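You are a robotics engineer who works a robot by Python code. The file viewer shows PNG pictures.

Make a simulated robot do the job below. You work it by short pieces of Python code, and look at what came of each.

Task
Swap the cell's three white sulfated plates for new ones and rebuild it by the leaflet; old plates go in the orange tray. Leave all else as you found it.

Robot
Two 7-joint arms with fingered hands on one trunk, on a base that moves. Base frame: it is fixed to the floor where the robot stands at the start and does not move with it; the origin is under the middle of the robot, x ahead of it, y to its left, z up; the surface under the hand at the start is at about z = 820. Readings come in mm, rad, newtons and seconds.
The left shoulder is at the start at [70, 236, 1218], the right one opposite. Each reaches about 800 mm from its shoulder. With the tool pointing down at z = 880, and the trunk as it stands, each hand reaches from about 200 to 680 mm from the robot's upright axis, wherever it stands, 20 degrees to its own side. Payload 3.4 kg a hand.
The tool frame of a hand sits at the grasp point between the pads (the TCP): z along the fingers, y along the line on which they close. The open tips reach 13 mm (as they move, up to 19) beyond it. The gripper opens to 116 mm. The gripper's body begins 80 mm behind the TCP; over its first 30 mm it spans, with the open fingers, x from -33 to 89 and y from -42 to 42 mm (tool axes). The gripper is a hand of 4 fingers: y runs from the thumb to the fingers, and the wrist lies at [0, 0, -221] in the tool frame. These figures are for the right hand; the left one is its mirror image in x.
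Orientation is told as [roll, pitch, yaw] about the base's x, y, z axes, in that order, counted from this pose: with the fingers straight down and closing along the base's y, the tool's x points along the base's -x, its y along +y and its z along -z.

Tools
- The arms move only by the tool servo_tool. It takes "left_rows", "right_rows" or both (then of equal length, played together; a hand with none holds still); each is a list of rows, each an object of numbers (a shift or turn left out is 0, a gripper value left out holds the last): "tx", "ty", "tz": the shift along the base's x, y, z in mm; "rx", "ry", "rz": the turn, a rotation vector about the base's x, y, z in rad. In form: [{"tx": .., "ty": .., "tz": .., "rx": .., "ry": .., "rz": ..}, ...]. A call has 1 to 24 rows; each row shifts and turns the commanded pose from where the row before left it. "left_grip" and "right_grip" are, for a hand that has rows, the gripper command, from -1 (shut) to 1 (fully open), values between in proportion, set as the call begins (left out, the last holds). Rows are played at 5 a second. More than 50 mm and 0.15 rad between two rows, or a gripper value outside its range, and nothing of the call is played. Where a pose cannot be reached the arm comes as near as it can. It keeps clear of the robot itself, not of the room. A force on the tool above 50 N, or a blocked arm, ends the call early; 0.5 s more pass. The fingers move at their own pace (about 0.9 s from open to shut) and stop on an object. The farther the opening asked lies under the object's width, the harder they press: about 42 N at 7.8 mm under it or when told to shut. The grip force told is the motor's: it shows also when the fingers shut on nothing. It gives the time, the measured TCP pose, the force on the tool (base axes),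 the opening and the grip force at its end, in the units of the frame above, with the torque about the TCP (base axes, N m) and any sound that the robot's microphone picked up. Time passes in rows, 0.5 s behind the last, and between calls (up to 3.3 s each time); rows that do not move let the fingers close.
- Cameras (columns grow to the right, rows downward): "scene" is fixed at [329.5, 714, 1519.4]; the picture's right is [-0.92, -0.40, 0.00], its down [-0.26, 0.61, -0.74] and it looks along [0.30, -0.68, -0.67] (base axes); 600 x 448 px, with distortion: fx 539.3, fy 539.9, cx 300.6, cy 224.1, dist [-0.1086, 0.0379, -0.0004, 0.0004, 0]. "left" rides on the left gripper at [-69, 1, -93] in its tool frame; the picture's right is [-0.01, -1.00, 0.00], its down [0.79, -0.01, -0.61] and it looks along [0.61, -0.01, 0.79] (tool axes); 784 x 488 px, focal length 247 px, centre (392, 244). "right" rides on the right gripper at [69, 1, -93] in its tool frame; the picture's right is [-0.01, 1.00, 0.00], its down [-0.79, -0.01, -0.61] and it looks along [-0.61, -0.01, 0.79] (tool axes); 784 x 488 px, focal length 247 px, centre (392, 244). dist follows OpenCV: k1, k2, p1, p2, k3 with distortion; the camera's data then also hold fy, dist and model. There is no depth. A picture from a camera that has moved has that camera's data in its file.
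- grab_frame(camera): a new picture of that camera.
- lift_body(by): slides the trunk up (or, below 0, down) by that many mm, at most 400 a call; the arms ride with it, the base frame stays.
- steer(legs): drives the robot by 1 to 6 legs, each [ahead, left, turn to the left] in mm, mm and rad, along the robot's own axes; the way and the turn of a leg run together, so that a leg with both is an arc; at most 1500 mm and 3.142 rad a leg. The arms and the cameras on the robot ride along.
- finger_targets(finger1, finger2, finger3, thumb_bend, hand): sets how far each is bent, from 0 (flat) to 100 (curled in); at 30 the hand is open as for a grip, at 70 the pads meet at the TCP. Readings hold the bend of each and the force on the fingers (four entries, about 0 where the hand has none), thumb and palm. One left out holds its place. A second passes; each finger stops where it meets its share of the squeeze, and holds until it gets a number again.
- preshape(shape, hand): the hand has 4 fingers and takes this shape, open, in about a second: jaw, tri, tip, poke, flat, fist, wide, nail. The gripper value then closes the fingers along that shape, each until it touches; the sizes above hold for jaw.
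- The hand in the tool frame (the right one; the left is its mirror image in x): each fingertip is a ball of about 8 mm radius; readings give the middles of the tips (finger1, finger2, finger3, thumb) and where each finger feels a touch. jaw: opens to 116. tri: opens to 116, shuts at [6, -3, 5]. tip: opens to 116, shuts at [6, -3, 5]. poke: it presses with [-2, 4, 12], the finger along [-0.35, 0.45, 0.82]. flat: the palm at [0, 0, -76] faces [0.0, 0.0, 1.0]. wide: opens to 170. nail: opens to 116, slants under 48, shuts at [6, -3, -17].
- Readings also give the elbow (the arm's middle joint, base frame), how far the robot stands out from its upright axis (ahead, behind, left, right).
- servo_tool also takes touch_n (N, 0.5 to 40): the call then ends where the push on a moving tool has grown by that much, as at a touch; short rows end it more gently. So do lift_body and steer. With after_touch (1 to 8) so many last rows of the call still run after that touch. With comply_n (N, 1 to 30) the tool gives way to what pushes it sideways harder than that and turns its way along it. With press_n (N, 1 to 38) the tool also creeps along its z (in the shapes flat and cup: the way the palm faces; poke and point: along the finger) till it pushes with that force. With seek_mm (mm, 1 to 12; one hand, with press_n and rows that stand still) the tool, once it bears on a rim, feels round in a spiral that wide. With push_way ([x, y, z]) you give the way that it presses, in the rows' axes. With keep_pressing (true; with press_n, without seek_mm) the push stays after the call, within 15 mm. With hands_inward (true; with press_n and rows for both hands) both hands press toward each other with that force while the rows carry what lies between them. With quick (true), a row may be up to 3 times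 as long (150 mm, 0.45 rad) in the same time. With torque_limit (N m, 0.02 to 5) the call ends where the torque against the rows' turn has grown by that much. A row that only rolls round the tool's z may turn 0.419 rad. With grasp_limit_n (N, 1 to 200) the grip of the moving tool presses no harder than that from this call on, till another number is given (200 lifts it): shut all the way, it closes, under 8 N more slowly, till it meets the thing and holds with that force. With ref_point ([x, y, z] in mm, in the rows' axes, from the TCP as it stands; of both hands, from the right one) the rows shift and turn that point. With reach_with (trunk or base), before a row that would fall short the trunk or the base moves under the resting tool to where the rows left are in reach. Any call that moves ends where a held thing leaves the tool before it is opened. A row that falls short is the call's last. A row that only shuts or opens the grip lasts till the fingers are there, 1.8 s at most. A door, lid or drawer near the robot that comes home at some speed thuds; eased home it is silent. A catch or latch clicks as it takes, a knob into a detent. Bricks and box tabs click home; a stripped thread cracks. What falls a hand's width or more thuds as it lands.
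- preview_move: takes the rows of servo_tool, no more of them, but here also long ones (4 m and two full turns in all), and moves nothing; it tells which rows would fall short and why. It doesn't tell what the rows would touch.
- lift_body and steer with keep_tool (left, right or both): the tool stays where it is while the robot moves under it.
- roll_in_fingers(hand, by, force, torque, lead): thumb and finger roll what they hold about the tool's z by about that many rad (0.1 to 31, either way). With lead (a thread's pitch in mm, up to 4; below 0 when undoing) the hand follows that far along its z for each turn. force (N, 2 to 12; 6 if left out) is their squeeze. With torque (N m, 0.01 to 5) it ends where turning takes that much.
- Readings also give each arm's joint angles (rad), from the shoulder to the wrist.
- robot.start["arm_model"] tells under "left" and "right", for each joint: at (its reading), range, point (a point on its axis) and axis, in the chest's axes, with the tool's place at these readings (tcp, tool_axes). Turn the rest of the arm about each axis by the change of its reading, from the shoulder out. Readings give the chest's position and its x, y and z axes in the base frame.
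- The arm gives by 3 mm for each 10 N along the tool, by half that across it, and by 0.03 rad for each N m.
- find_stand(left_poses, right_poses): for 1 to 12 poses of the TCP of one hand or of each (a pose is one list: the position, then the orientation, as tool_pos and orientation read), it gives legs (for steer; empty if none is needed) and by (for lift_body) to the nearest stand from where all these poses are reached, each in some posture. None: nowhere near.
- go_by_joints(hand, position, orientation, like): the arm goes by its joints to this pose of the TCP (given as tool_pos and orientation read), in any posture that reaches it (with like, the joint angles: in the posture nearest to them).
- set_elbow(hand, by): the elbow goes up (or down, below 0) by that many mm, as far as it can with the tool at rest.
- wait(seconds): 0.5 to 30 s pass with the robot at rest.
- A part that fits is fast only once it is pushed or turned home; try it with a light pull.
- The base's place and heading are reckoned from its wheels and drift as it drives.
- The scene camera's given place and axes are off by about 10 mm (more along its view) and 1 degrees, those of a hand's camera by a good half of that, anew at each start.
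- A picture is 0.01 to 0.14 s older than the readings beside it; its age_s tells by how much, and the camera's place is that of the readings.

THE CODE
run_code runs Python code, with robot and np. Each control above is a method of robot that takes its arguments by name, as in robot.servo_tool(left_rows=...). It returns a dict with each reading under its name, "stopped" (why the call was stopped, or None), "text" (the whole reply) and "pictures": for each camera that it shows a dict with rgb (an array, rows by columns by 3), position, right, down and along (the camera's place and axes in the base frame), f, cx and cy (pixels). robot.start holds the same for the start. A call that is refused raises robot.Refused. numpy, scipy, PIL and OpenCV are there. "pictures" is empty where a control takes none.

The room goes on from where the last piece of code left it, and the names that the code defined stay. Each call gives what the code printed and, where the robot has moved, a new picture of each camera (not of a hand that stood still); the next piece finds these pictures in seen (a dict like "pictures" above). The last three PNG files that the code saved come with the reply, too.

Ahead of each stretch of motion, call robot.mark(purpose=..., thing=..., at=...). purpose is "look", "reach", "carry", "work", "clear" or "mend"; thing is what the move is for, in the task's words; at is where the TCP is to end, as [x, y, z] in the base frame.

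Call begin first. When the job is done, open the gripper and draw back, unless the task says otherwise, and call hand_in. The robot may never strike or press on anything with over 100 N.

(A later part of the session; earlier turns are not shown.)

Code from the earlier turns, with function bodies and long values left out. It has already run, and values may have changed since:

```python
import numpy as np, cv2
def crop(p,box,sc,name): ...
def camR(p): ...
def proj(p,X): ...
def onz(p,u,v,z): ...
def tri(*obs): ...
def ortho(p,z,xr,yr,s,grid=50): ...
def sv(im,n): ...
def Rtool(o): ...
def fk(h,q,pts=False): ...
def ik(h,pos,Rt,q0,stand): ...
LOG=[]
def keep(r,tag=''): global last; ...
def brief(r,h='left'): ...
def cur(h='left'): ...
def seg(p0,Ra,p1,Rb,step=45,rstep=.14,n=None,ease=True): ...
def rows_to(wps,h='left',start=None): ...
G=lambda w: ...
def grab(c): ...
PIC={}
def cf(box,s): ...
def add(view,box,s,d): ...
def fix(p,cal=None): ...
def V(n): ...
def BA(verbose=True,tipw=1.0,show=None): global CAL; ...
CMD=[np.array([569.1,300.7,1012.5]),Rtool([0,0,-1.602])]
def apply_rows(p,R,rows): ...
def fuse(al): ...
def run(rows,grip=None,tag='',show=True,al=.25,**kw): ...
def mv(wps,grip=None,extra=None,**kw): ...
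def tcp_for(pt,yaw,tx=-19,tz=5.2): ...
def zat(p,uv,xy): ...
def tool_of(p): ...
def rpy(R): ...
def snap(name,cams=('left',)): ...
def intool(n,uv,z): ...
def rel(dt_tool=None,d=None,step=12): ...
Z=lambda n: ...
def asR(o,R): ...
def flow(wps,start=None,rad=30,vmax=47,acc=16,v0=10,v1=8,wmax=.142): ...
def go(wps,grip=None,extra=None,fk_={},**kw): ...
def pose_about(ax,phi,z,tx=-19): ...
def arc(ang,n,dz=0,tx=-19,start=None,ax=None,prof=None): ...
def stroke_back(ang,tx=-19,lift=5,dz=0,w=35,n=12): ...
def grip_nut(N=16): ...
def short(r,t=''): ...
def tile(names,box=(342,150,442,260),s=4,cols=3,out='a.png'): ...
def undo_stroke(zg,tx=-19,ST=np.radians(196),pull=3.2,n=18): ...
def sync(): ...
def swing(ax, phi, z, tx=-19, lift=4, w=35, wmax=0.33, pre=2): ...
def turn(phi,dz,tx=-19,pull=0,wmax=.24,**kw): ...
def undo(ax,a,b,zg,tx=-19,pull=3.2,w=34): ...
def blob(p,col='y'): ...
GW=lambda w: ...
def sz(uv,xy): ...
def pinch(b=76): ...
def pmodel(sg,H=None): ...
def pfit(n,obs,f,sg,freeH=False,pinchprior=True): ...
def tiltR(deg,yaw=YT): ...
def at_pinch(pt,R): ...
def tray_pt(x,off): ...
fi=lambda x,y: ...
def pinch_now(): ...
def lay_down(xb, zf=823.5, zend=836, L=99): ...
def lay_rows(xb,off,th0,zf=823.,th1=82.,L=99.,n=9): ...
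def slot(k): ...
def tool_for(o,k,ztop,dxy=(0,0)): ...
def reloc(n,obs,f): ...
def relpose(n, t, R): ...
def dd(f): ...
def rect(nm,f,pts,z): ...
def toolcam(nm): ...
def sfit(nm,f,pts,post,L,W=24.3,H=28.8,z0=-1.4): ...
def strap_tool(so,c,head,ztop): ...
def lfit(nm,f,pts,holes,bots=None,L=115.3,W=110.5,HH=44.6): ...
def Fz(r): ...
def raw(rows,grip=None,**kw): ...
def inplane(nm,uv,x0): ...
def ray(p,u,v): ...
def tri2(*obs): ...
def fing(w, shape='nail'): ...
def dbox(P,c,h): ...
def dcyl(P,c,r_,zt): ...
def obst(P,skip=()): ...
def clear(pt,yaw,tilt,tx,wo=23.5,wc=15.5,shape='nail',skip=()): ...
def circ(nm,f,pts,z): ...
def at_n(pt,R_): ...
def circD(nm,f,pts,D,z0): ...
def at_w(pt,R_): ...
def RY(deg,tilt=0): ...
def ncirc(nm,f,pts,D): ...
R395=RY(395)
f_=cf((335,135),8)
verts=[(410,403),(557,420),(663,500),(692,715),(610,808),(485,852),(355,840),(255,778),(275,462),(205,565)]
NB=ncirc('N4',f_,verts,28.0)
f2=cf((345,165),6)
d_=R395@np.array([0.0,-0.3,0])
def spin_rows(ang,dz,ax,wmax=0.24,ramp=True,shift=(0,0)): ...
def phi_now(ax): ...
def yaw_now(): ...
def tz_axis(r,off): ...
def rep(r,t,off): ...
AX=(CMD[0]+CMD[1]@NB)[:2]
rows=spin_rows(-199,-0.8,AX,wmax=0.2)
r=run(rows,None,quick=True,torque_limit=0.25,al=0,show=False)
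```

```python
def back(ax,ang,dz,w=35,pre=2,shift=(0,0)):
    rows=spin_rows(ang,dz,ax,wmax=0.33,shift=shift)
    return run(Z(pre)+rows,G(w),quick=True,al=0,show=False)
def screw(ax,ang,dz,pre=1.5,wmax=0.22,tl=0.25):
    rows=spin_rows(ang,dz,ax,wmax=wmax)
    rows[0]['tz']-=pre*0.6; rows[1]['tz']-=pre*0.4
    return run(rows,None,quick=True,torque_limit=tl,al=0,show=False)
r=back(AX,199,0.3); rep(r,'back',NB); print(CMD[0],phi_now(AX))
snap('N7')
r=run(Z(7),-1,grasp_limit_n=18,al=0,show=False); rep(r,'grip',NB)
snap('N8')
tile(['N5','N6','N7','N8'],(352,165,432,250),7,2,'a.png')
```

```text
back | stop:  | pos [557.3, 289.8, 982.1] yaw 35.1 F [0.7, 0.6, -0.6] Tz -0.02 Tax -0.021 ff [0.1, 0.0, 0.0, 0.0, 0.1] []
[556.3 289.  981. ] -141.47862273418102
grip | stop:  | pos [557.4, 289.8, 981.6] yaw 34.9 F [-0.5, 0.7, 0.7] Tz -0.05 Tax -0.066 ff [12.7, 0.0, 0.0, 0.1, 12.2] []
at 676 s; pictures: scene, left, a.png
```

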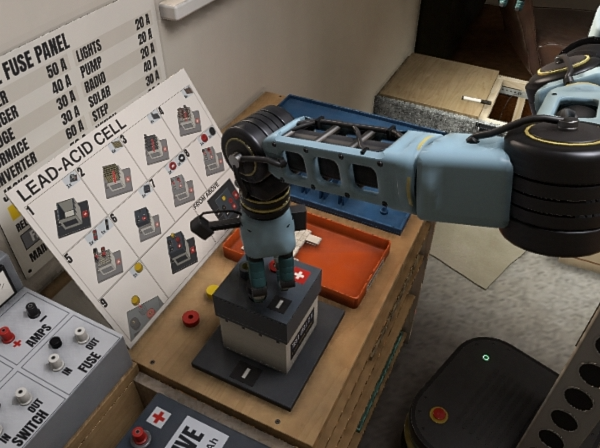

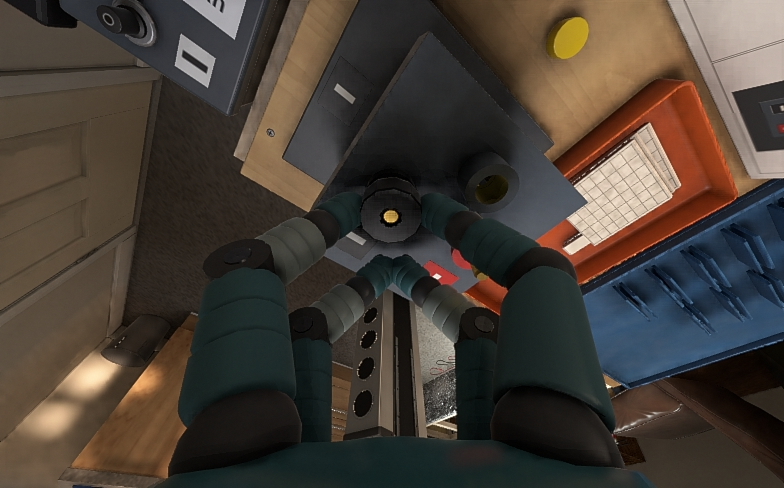

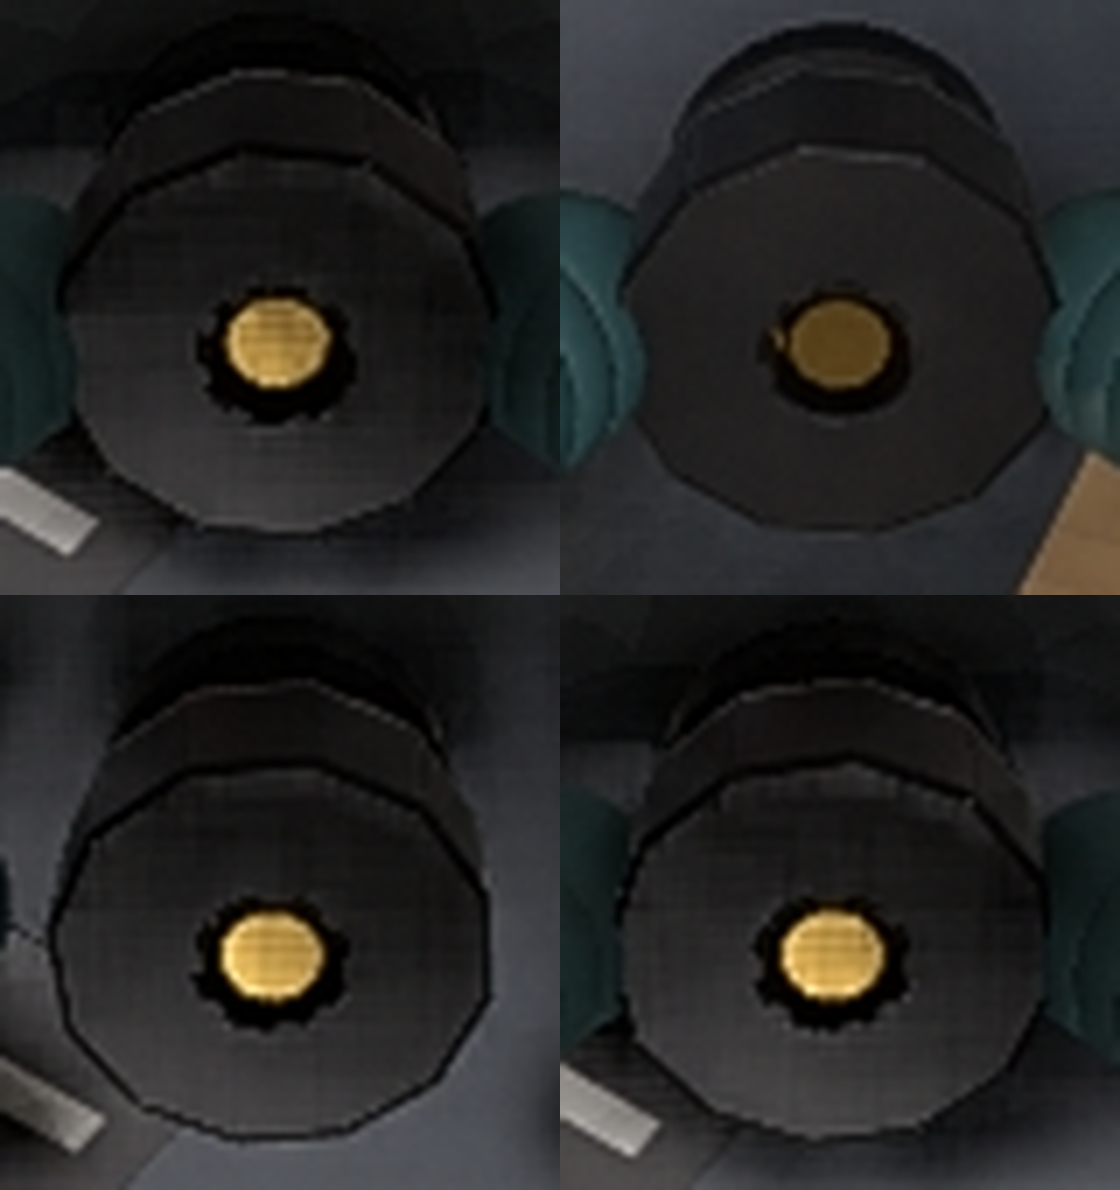

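```python
def post_off(nm,box=(372,195,412,235)):
    im=PIC[nm]['rgb'][box[1]:box[3],box[0]:box[2]].astype(float)
    m=(im[...,0]>im[...,2]*1.8)&(im[...,0]>70)&(im[...,1]>im[...,2]*1.4)
    ys,xs=np.nonzero(m); return (round(xs.mean()+box[0],2),round(ys.mean()+box[1],2),int(m.sum())) if m.any() else None
names=[]
for k in range(2,6):
    r=screw(AX,-199,-1.6,pre=1.0,wmax=0.22,tl=0.22); rep(r,'turn%d'%k,NB)
    if r['stopped']: break
    v=CMD[0][:2]-AX; rad=np.linalg.norm(v)
    a=np.radians(phi_now(AX)+199); sh=(np.array([np.cos(a),np.sin(a)])*(19.2-rad))
    r=back(AX,199,2.0,shift=sh); 
    if r['stopped']: rep(r,'back',NB); break
    snap('Nk%d'%k); names.append('Nk%d'%k)
    r=run(Z(7),-1,grasp_limit_n=18,al=0,show=False); rep(r,'  grip',NB)
print(CMD[0])
tile(names,(352,165,432,250),7,2,'a.png')
```

```text
turn2 | stop:  | pos [586.2, 306.7, 980.8] yaw -163.9 F [0.3, 0.4, 2.7] Tz -0.04 Tax -0.035 ff [14.8, 0.2, 0.0, 0.0, 15.6] []
  grip | stop:  | pos [555.0, 288.7, 981.5] yaw 35.1 F [-0.6, 0.8, 0.2] Tz 0.01 Tax -0.008 ff [11.5, 0.0, 0.0, 0.0, 11.8] []
turn3 | stop:  | pos [589.1, 306.7, 980.9] yaw -164.1 F [3.3, -0.1, 0.9] Tz 0.04 Tax 0.019 ff [16.1, 0.0, 0.0, 0.0, 14.9] []
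  grip | stop:  | pos [553.2, 287.9, 980.7] yaw 34.9 F [-1.1, 0.7, -0.3] Tz 0.04 Tax 0.018 ff [16.1, 0.0, 0.1, 0.0, 15.5] []
turn4 | stop:  | pos [587.8, 306.9, 980.1] yaw -163.8 F [0.6, -1.1, 1.4] Tz 0.03 Tax 0.007 ff [16.9, 0.1, 0.1, 0.0, 15.8] []
  grip | stop:  | pos [555.3, 289.0, 981.1] yaw 35.0 F [-0.4, 0.0, 0.9] Tz -0.03 Tax -0.035 ff [16.1, 0.0, 0.0, 0.1, 16.2] []
turn5 | stop:  | pos [587.4, 308.1, 979.9] yaw -164.1 F [0.6, 1.1, 3.8] Tz 0.02 Tax 0.035 ff [16.7, 0.1, 0.0, 0.0, 17.4] []
  grip | stop:  | pos [554.3, 288.2, 981.9] yaw 35.1 F [0.0, -1.0, -0.1] Tz 0.01 Tax 0.024 ff [10.6, 0.0, 0.0, 0.1, 10.7] []
[555.52 288.38 978.6 ]
at 720 s; pictures: scene, a.png
```

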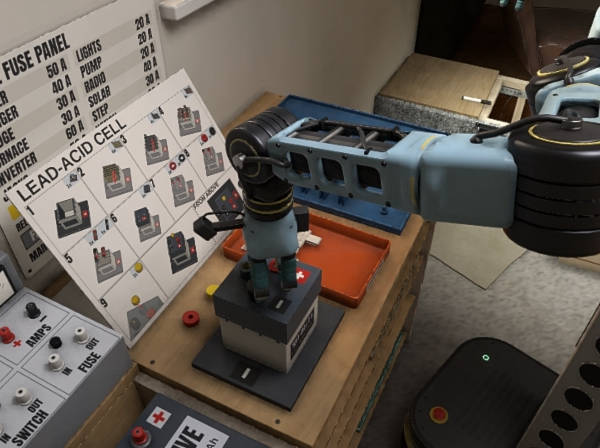

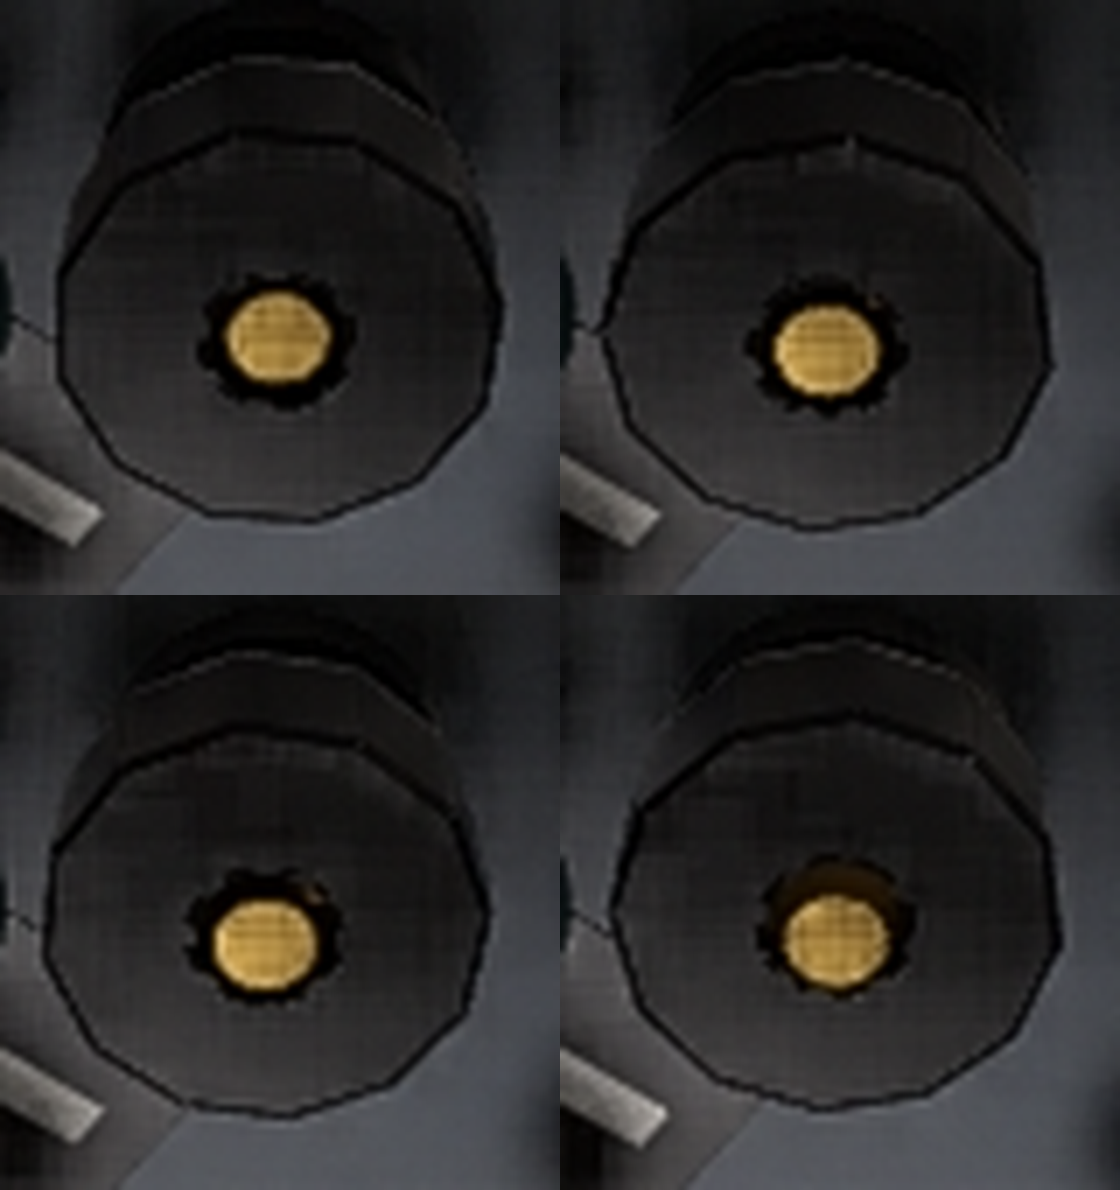

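```python
r=screw(AX,-199,-1.4,pre=0.8,wmax=0.16,tl=0.15); rep(r,'turn6',NB); print(CMD[0],yaw_now())
if not r['stopped']:
    r=back(AX,199,0.0); rep(r,'back',NB)
    snap('Nk6')
    r=run(Z(7),-1,grasp_limit_n=20,al=0,show=False); rep(r,'  grip',NB)
    tile(['Nk5','Nk6'],(352,165,432,250),7,2,'a.png')
```

```text
turn6 | stop:  | pos [591.0, 307.1, 979.4] yaw -164.0 F [6.0, 0.2, 3.5] Tz 0.04 Tax 0.008 ff [17.9, 0.1, 0.0, 0.0, 14.6] []
[588.64 306.75 976.4 ] -163.6485040404281
back | stop:  | pos [555.3, 289.5, 979.1] yaw 35.2 F [-1.0, 0.0, -0.2] Tz 0.0 Tax -0.011 ff [0.1, 0.1, 0.0, 0.1, 0.3] []
  grip | stop:  | pos [554.4, 288.5, 976.9] yaw 35.1 F [-0.2, 0.6, 0.2] Tz 0.02 Tax 0.009 ff [18.5, 0.0, 0.1, 0.0, 18.9] []
at 733 s; pictures: scene, left, a.png
```

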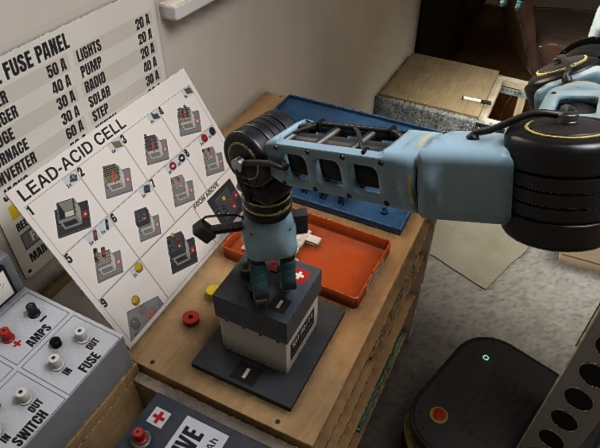

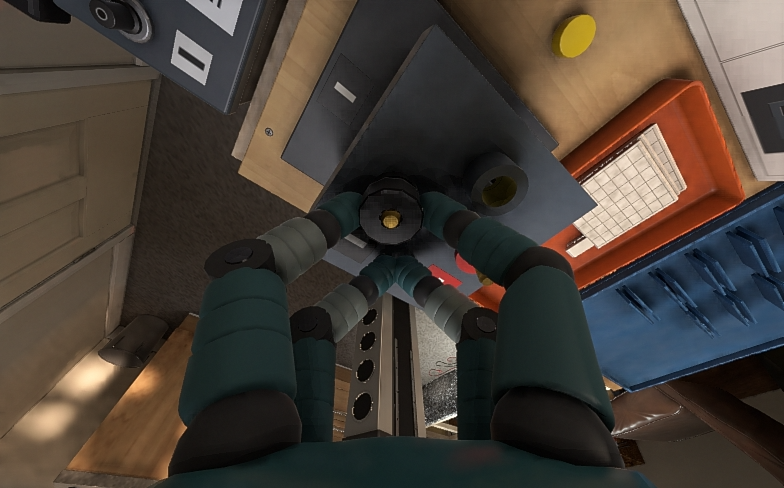

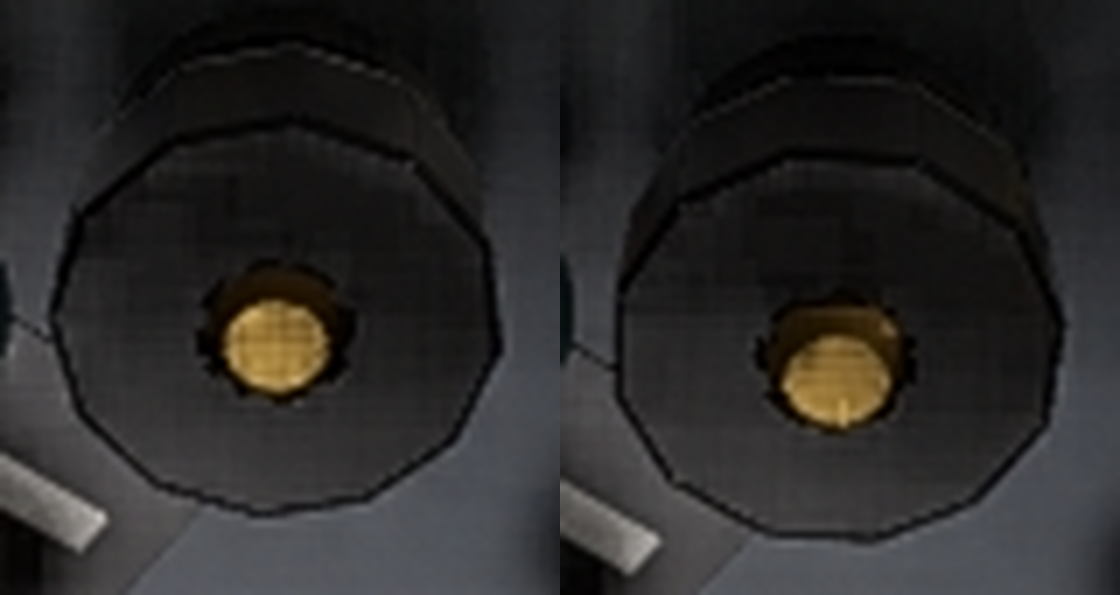

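```python
rows=spin_rows(-160,-0.9,AX,wmax=0.12,ramp=False)
print(len(rows))
r=run(rows,None,torque_limit=0.18,al=0,show=False); rep(r,'turn7',NB); print(CMD[0],yaw_now()); print(r['text'][-400:])
snap('Nk7')
tile(['n7','Nk6','Nk7'],(352,165,432,250),6,3,'a.png')
```

```text
24
turn7 | stop:  | pos [579.2, 318.2, 977.1] yaw -125.0 F [0.4, -1.0, -1.0] Tz -0.01 Tax -0.026 ff [17.9, 0.1, 0.0, 0.1, 17.4] []
[580.57 316.71 975.5 ] -124.64850404042798
368, -1.381, 1.97, 1.796, -1.946, -0.92]
right_elbow: [71.2, -649.5, 1239.8]
left joints allow a turn about the tool's z of: [2.443, -3.491]
trunk travel left (down, up): [-724.0, 216.0]
robot x, y, heading: [96.8, -126.8, -0.345]
stands out: [441.0, 263.0, 624.0, 562.0]
chest position: [102.7, -128.4, 1215.2]
chest axes: [[0.9413, -0.3375, -0.0017], [0.3375, 0.9413, -0.001], [0.002, 0.0003, 1.0]]
at 739 s; pictures: scene, left, a.png
```

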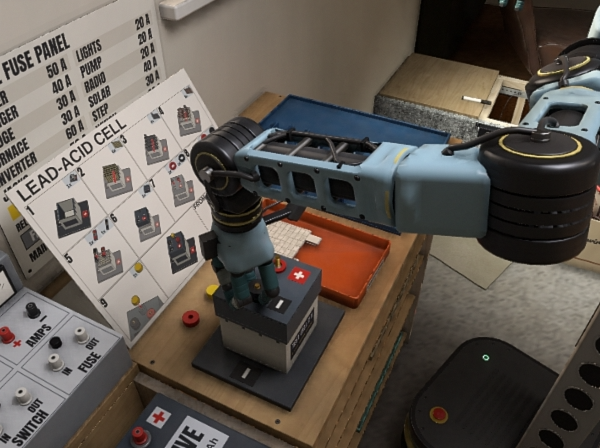

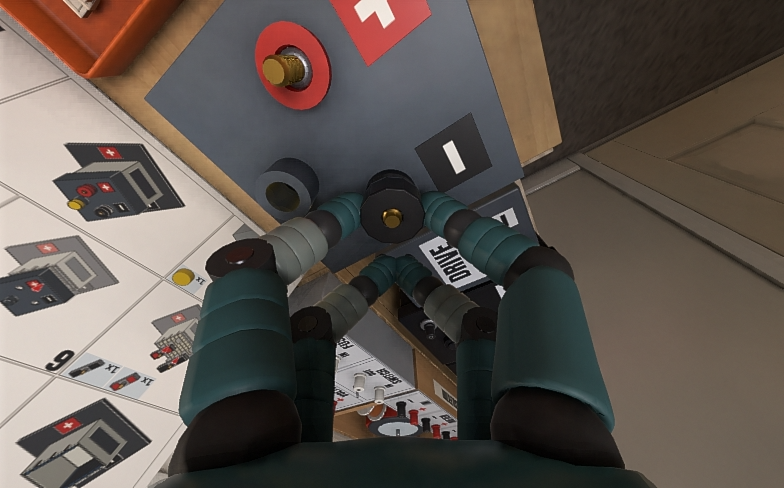

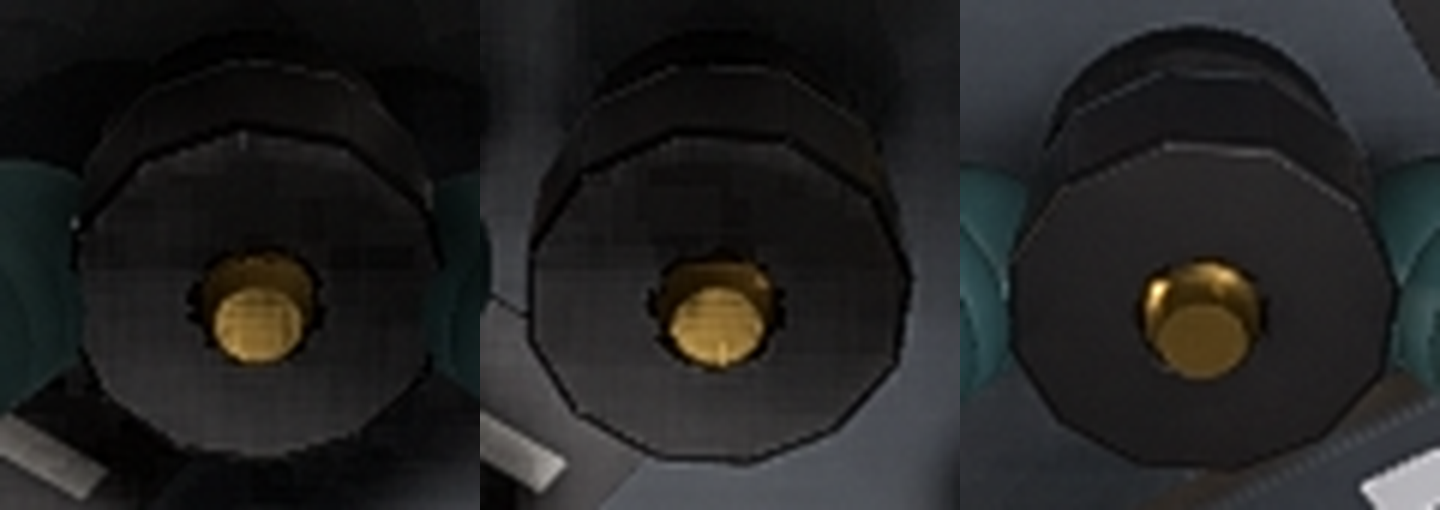

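```python
rows=spin_rows(-39,-0.5,AX,wmax=0.12,ramp=False)
r=run(rows,None,torque_limit=0.18,al=0,show=False); rep(r,'turn7b',NB); print(CMD[0],yaw_now())
snap('Nk7b')
tile(['n6','Nk7','Nk7b'],(352,165,432,250),6,3,'a.png')
```

```text
turn7b | stop:  | pos [588.2, 308.2, 977.1] yaw -164.0 F [0.5, -1.2, -0.8] Tz 0.07 Tax 0.046 ff [18.0, 0.0, 0.0, 0.0, 17.4] []
[588.64 306.75 975.  ] -163.64850404042804
at 741 s; pictures: scene, left, a.png
```

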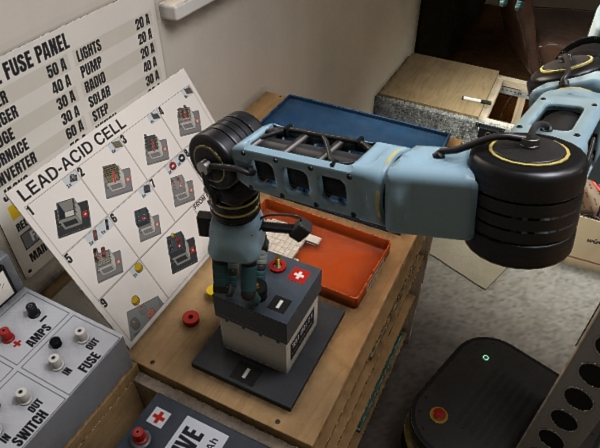

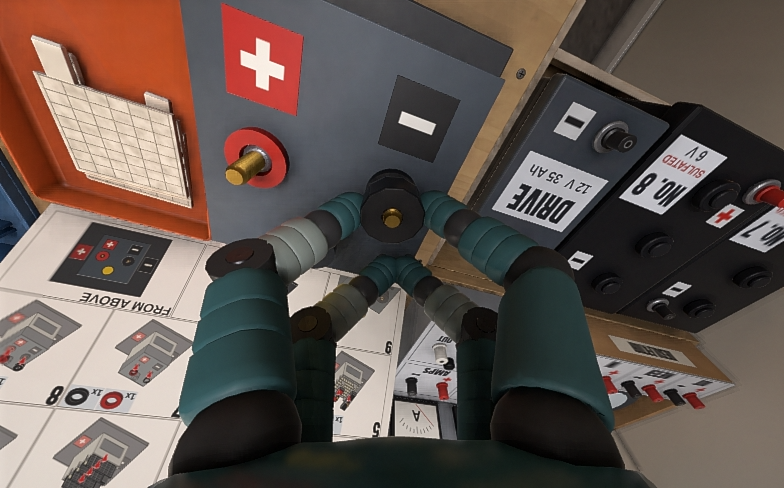

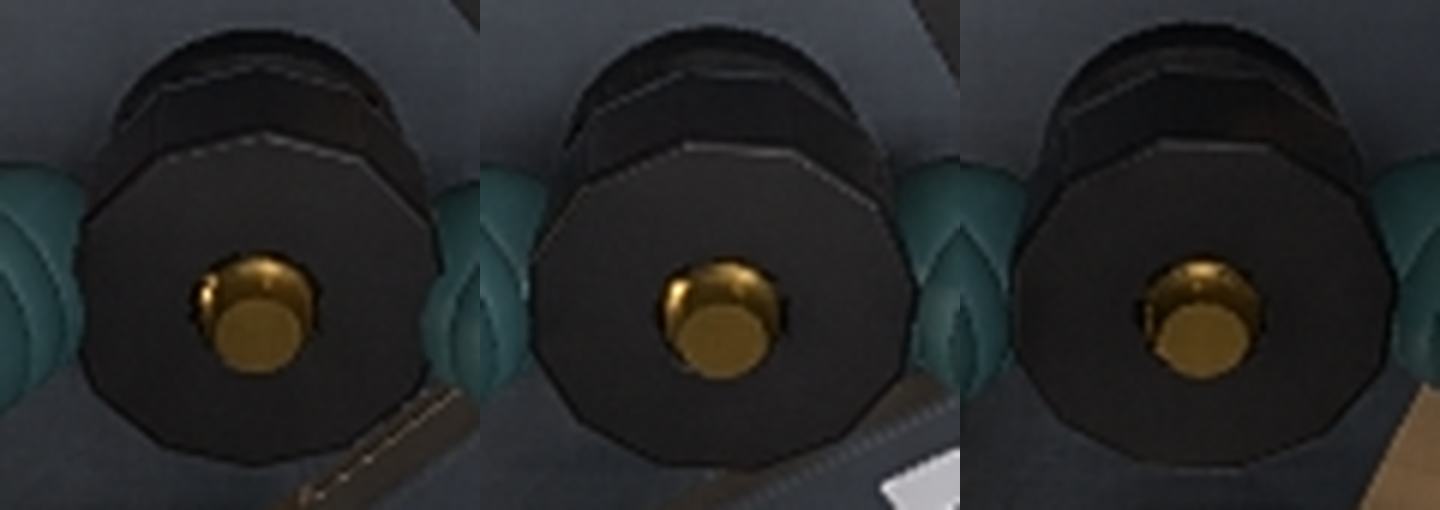

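```python
r=back(AX,130,0.6); rep(r,'back',NB)
r=run(Z(8),-1,grasp_limit_n=24,al=0,show=False); rep(r,'  grip',NB)
rows=spin_rows(-110,-0.3,AX,wmax=0.08,ramp=False); print(len(rows))
r=run(rows[:24],None,torque_limit=0.2,al=0,show=False); rep(r,'turn8',NB); print(CMD[0],yaw_now()); print(r['stopped'])
snap('Nk8')
tile(['n6','Nk7b','Nk8'],(352,165,432,250),6,3,'a.png')
```

```text
back | stop:  | pos [552.3, 311.4, 978.6] yaw -34.3 F [0.4, 0.0, -0.5] Tz 0.0 Tax -0.004 ff [0.0, 0.1, 0.0, 0.0, 0.1] []
  grip | stop:  | pos [552.9, 311.5, 977.7] yaw -34.2 F [0.6, -0.2, -0.2] Tz 0.01 Tax 0.007 ff [23.0, 0.0, 0.1, 0.0, 23.0] []
24
turn8 | stop: stopped in row 16 (left hand): the torque grew by the amount | pos [571.9, 320.4, 976.6] yaw -102.7 F [1.3, 2.1, 0.6] Tz 0.18 Tax 0.163 ff [23.8, 0.0, 0.1, 0.1, 22.9] []
[571.9 320.4 976.6] -102.73133266695646
stopped in row 16 (left hand): the torque grew by the amount asked; the commanded pose is now the measured one
at 751 s; pictures: scene, left, a.png
```

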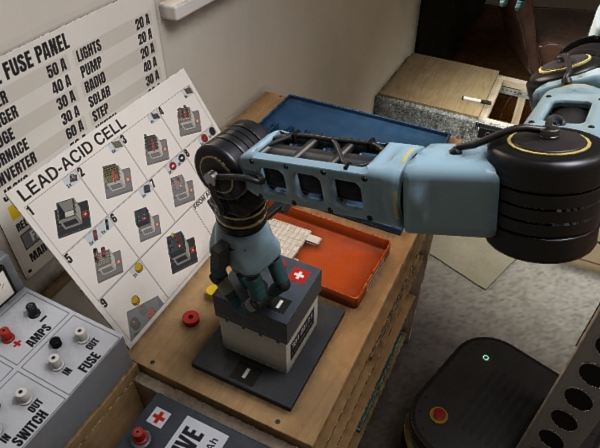

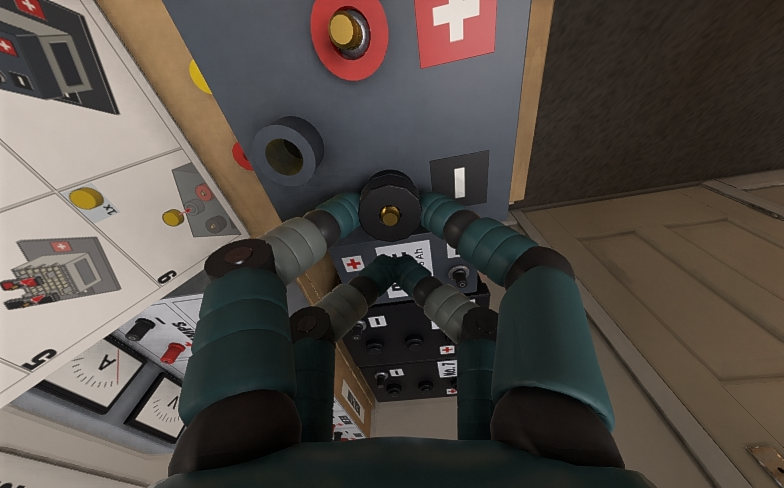

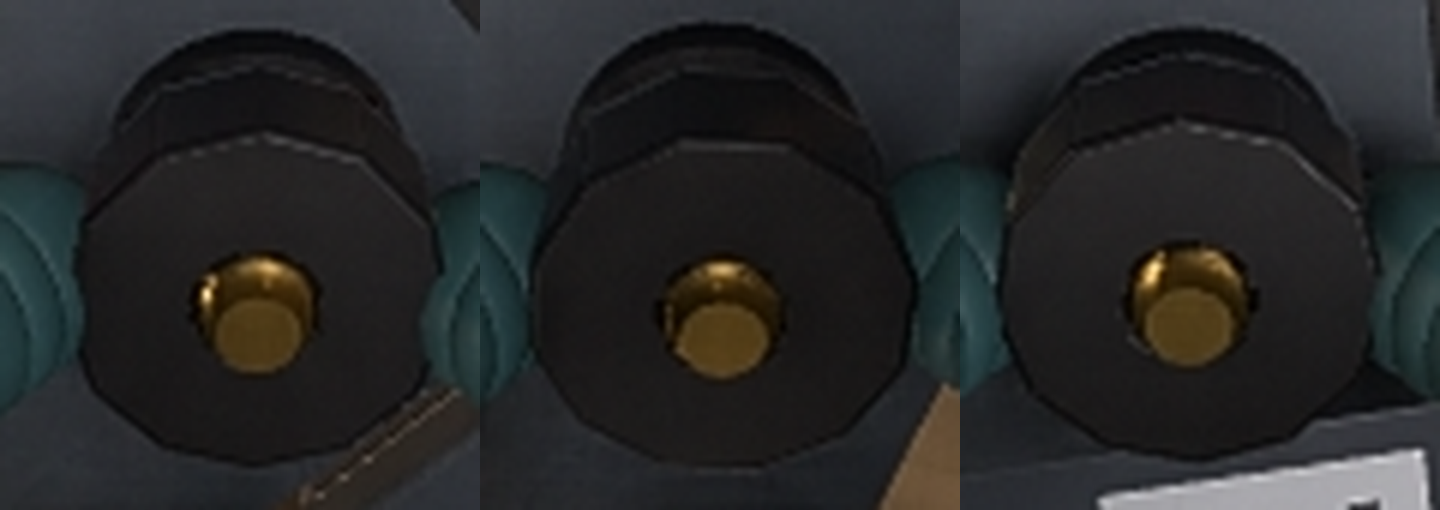

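```python
AX2=(CMD[0]+CMD[1]@np.array([-19.0,1.2,0]))[:2]; print(AX2,AX)
AXm=(AX+AX2)/2
rows=spin_rows(-28,-0.1,AXm,wmax=0.035,ramp=False); print(len(rows))
r=run(rows+Z(3),None,torque_limit=0.11,al=0,show=False); rep(r,'snug',NB); print(CMD[0],yaw_now()); print(r['stopped'])
snap('Nk9')
tile(['n6','Nk8','Nk9'],(352,165,432,250),6,3,'a.png')
```

```text
[568.88 301.6 ] [570.54 300.34]
14
snug | stop: stopped in row 4 (left hand): the torque grew by the amount  | pos [572.7, 320.4, 978.0] yaw -108.0 F [-0.1, 0.4, -1.3] Tz 0.24 Tax 0.244 ff [23.9, 0.1, 0.0, 0.0, 24.6] []
[572.7 320.4 978. ] -108.00254438215997
stopped in row 4 (left hand): the torque grew by the amount asked; the commanded pose is now the measured one
at 752 s; pictures: scene, left, a.png
```

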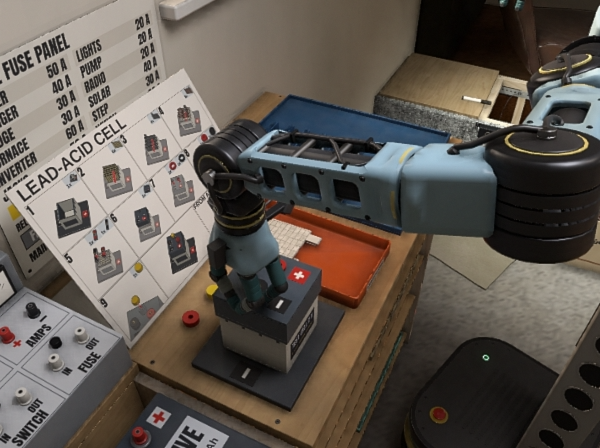

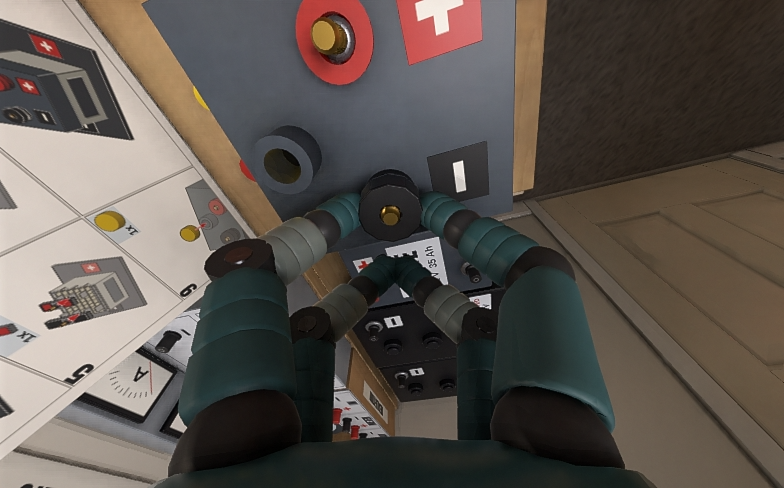

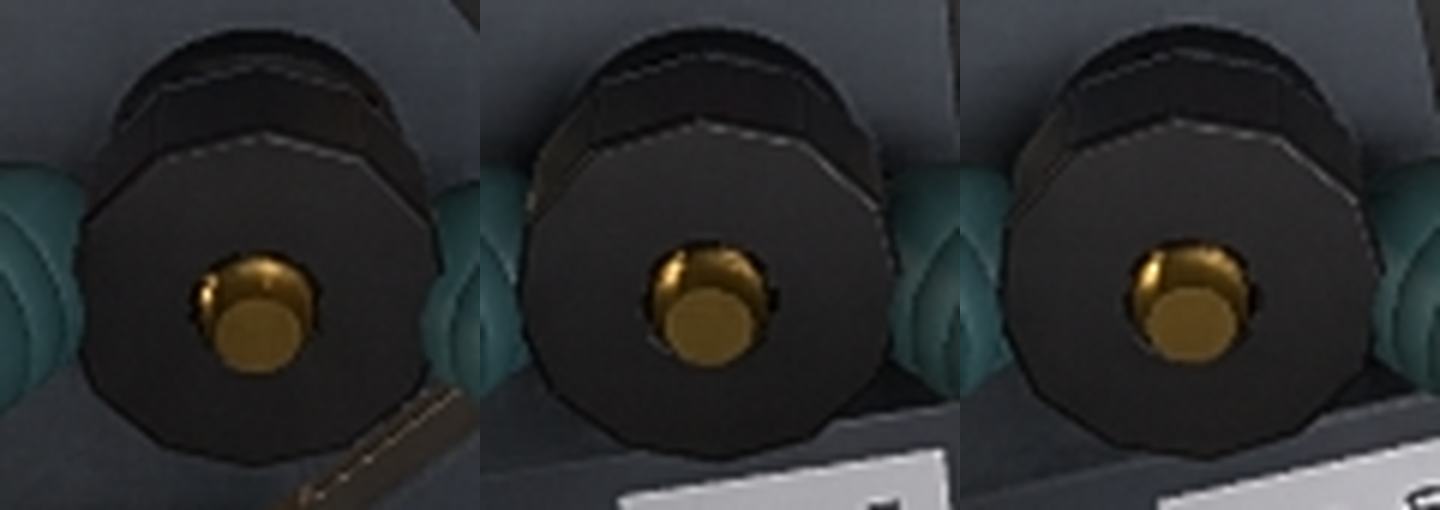

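```python
for nm in ['n3','n4','n5','n6','n7','n8','Nk7b','Nk8','Nk9']:
    p_=PIC[nm]; print(nm, np.round(p_['tp'],1), round(np.degrees(rpy(p_['tR'])[2]),1), p_['rd'] if not isinstance(p_['rd'],dict) else {k:v for k,v in p_['rd'].items() if k in('left_torque','clock','left_wrist_force')})
tile(['n4','n5','n6','Nk7b','Nk8','Nk9'],(352,165,432,250),6,3,'a.png')
for i in (18,19,20,48,49):
    e=LOG[i]; r_=e[1] if isinstance(e[1],dict) else e[0]
    print(i,e[0] if isinstance(e[0],str) else '', r_['left_torque'], r_['left_wrist_force'], r_['left_fingertips'], [l for l in r_['text'].split('\n') if not l.startswith(('left_','right_','chest','trunk','robot x','stands'))])
```

```text
n3 [568.1 300.6 978.7] -91.9 (array([569.8, 300.9, 979.2]), array([[ 0.03,  1.  ,  0.  ],
       [ 1.  , -0.03, -0.  ],
       [-0.  ,  0.  , -1.  ]]))
n4 [586.7 308.7 998.5] -162.2 (array([588. , 307.9, 997.5]), array([[ 0.95,  0.3 , -0.  ],
       [ 0.3 , -0.95, -0.  ],
       [-0.  ,  0.  , -1.  ]]))
n5 [587.5 308.3 977.5] -162.3 (array([588.4, 307.1, 978.7]), array([[ 0.95,  0.31, -0.  ],
       [ 0.31, -0.95, -0.  ],
       [-0.  ,  0.  , -1.  ]]))
n6 [583.2 314.3 978.1] -136.7 (array([583.9, 314. , 978.6]), array([[ 0.73,  0.69, -0.  ],
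       [ 0.69, -0.73,  0.  ],
       [-0.  , -0.01, -1.  ]]))
n7 [553.  290.6 979.2] 34.1 (array([554.2, 290.3, 978.3]), array([[-0.83, -0.56,  0.  ],
       [-0.56,  0.83,  0.  ],
       [-0.  ,  0.  , -1.  ]]))
n8 [586.2 307.5 977.8] -162.1 (array([588.8, 307.3, 978.4]), array([[ 0.95,  0.31, -0.  ],
       [ 0.31, -0.95,  0.  ],
       [ 0.  , -0.  , -1.  ]]))
Nk7b [586.6 309.3 979. ] -164.0 (array([588.2, 308.2, 977.1]), array([[ 0.96,  0.28,  0.  ],
       [ 0.28, -0.96, -0.  ],
       [ 0.  ,  0.  , -1.  ]]))
Nk8 [570.8 321.1 976.7] -102.7 (array([571.9, 320.4, 976.6]), array([[ 0.22,  0.98, -0.  ],
       [ 0.98, -0.22, -0.  ],
       [-0.  , -0.  , -1.  ]]))
Nk9 [571.9 320.5 977.7] -108.1 (array([572.7, 320.4, 978. ]), array([[ 0.31,  0.95, -0.  ],
       [ 0.95, -0.31, -0.  ],
       [-0.  , -0.  , -1.  ]]))
18  [-0.04, -0.06, 0.02] [0.0, -0.6, 0.5] [[-18.6, 16.5, 3.6], [18.7, 5.5, 4.0], [18.7, -4.1, 3.8], [-18.5, -18.0, 4.6]] ['clock: 39.0', "left joints allow a turn about the tool's z of: [1.92, -4.014]"]
19  [-0.01, -0.05, -0.18] [0.3, 0.0, -0.1] [[-18.6, 16.5, 3.6], [18.7, 5.5, 4.0], [18.7, -4.1, 3.8], [-18.6, -18.1, 4.2]] ['clock: 41.2', "left joints allow a turn about the tool's z of: [2.269, -3.665]"]
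20  [0.01, 0.03, -0.02] [-0.3, 2.5, 0.8] [[-18.6, 16.5, 3.6], [18.7, 5.5, 4.0], [18.7, -4.1, 3.8], [-18.6, -18.1, 4.2]] ['clock: 46.1', "left joints allow a turn about the tool's z of: [5.411, -1.222]"]
48  [0.03, 0.0, 0.01] [0.4, 0.7, -1.1] [[-19.2, 6.1, 2.3], [18.6, 18.6, 3.8], [18.7, -18.7, 4.6], [-18.7, -4.4, 3.0]] ['clock: 141.6', "left joints allow a turn about the tool's z of: [1.047, -5.411]"]
49  [0.07, 0.01, -0.09] [-2.6, 3.0, 1.6] [[-19.2, 6.1, 2.3], [19.4, 18.0, 4.2], [18.7, -18.7, 4.6], [-18.7, -4.4, 3.0]] ['clock: 148.3', "left joints allow a turn about the tool's z of: [4.538, -1.396]"]
at 752 s; pictures: a.png
```

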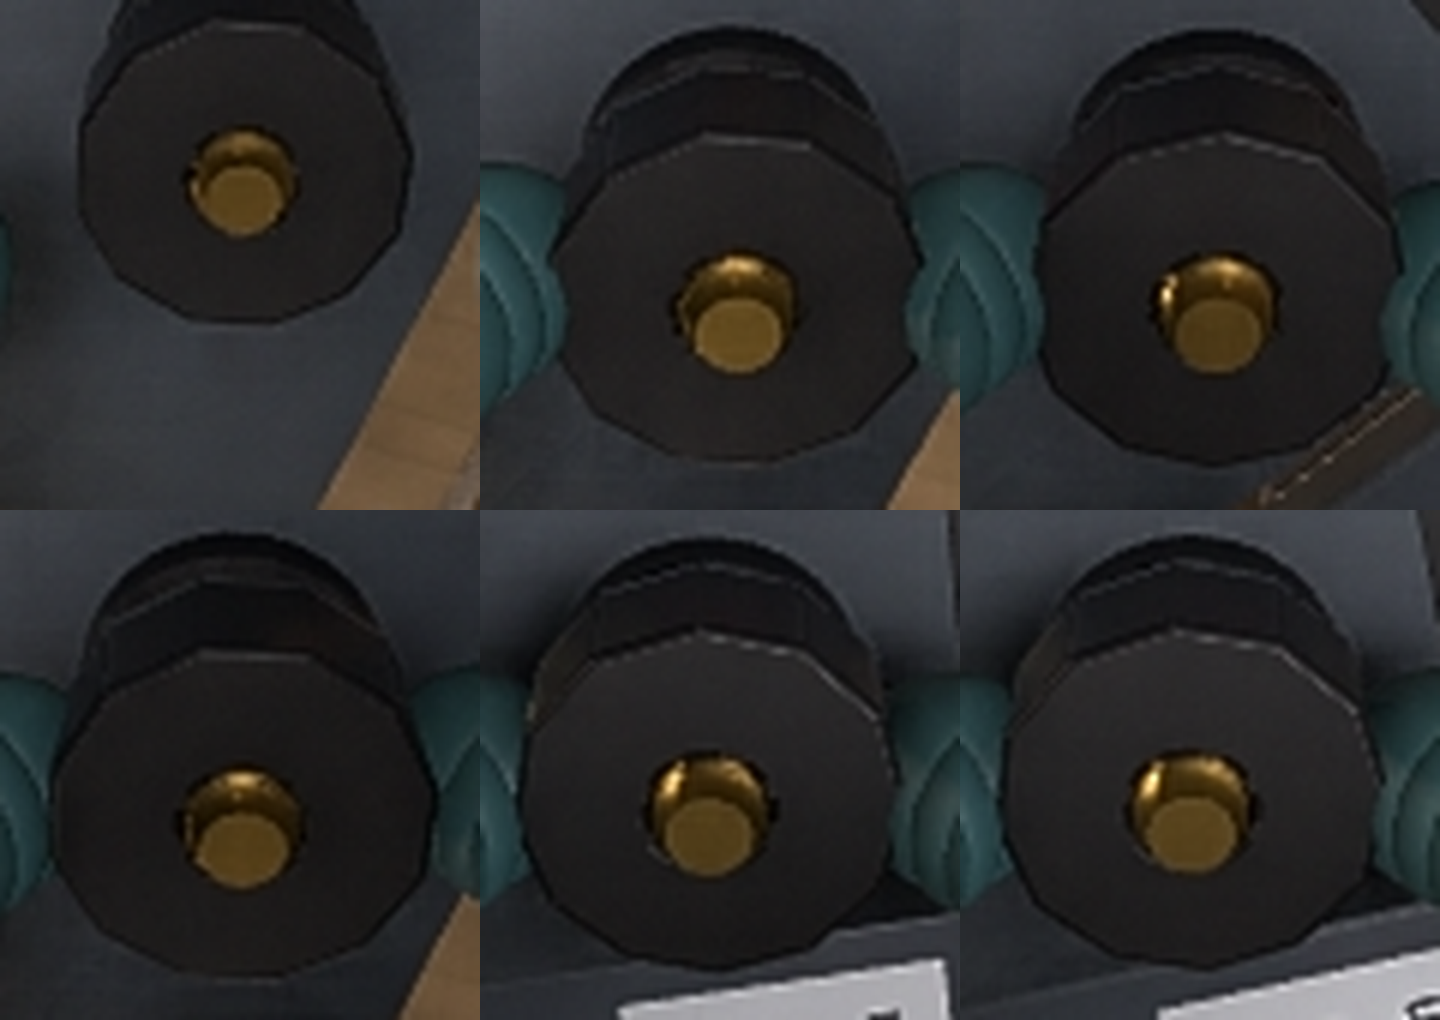

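```python
snap('Nk9b',('left','scene'))
from PIL import Image
def sc(nm,box=(185,280,355,415),s=5):
    return np.array(Image.fromarray(PIC[nm]['rgb'][box[1]:box[3],box[0]:box[2]]).resize(((box[2]-box[0])*s,(box[3]-box[1])*s),Image.BICUBIC))
a=sc('bw1_scene'); b=sc('Nk9b_scene')
d=np.clip(128+3*(a.astype(int)-b.astype(int)),0,255).astype(np.uint8)
Image.fromarray(np.vstack([np.hstack([a,b]),np.hstack([d,sc('c1_scene')])])).save('a.png')
for nm in ['r1','r2','r3']:
    p_=PIC[nm]; print(nm, np.round(p_['tp'],1), round(np.degrees(rpy(p_['tR'])[2]),1))
tile(['r1','r2','r3'],(355,225,435,305),6,3,'b.png')
```

```text
r1 [ 551.5  255.2 1000.1] 139.7
r2 [554.1 252.5 979. ] 139.8
r3 [584.7 231.3 978.4] -25.9
at 752 s; pictures: a.png, b.png
```

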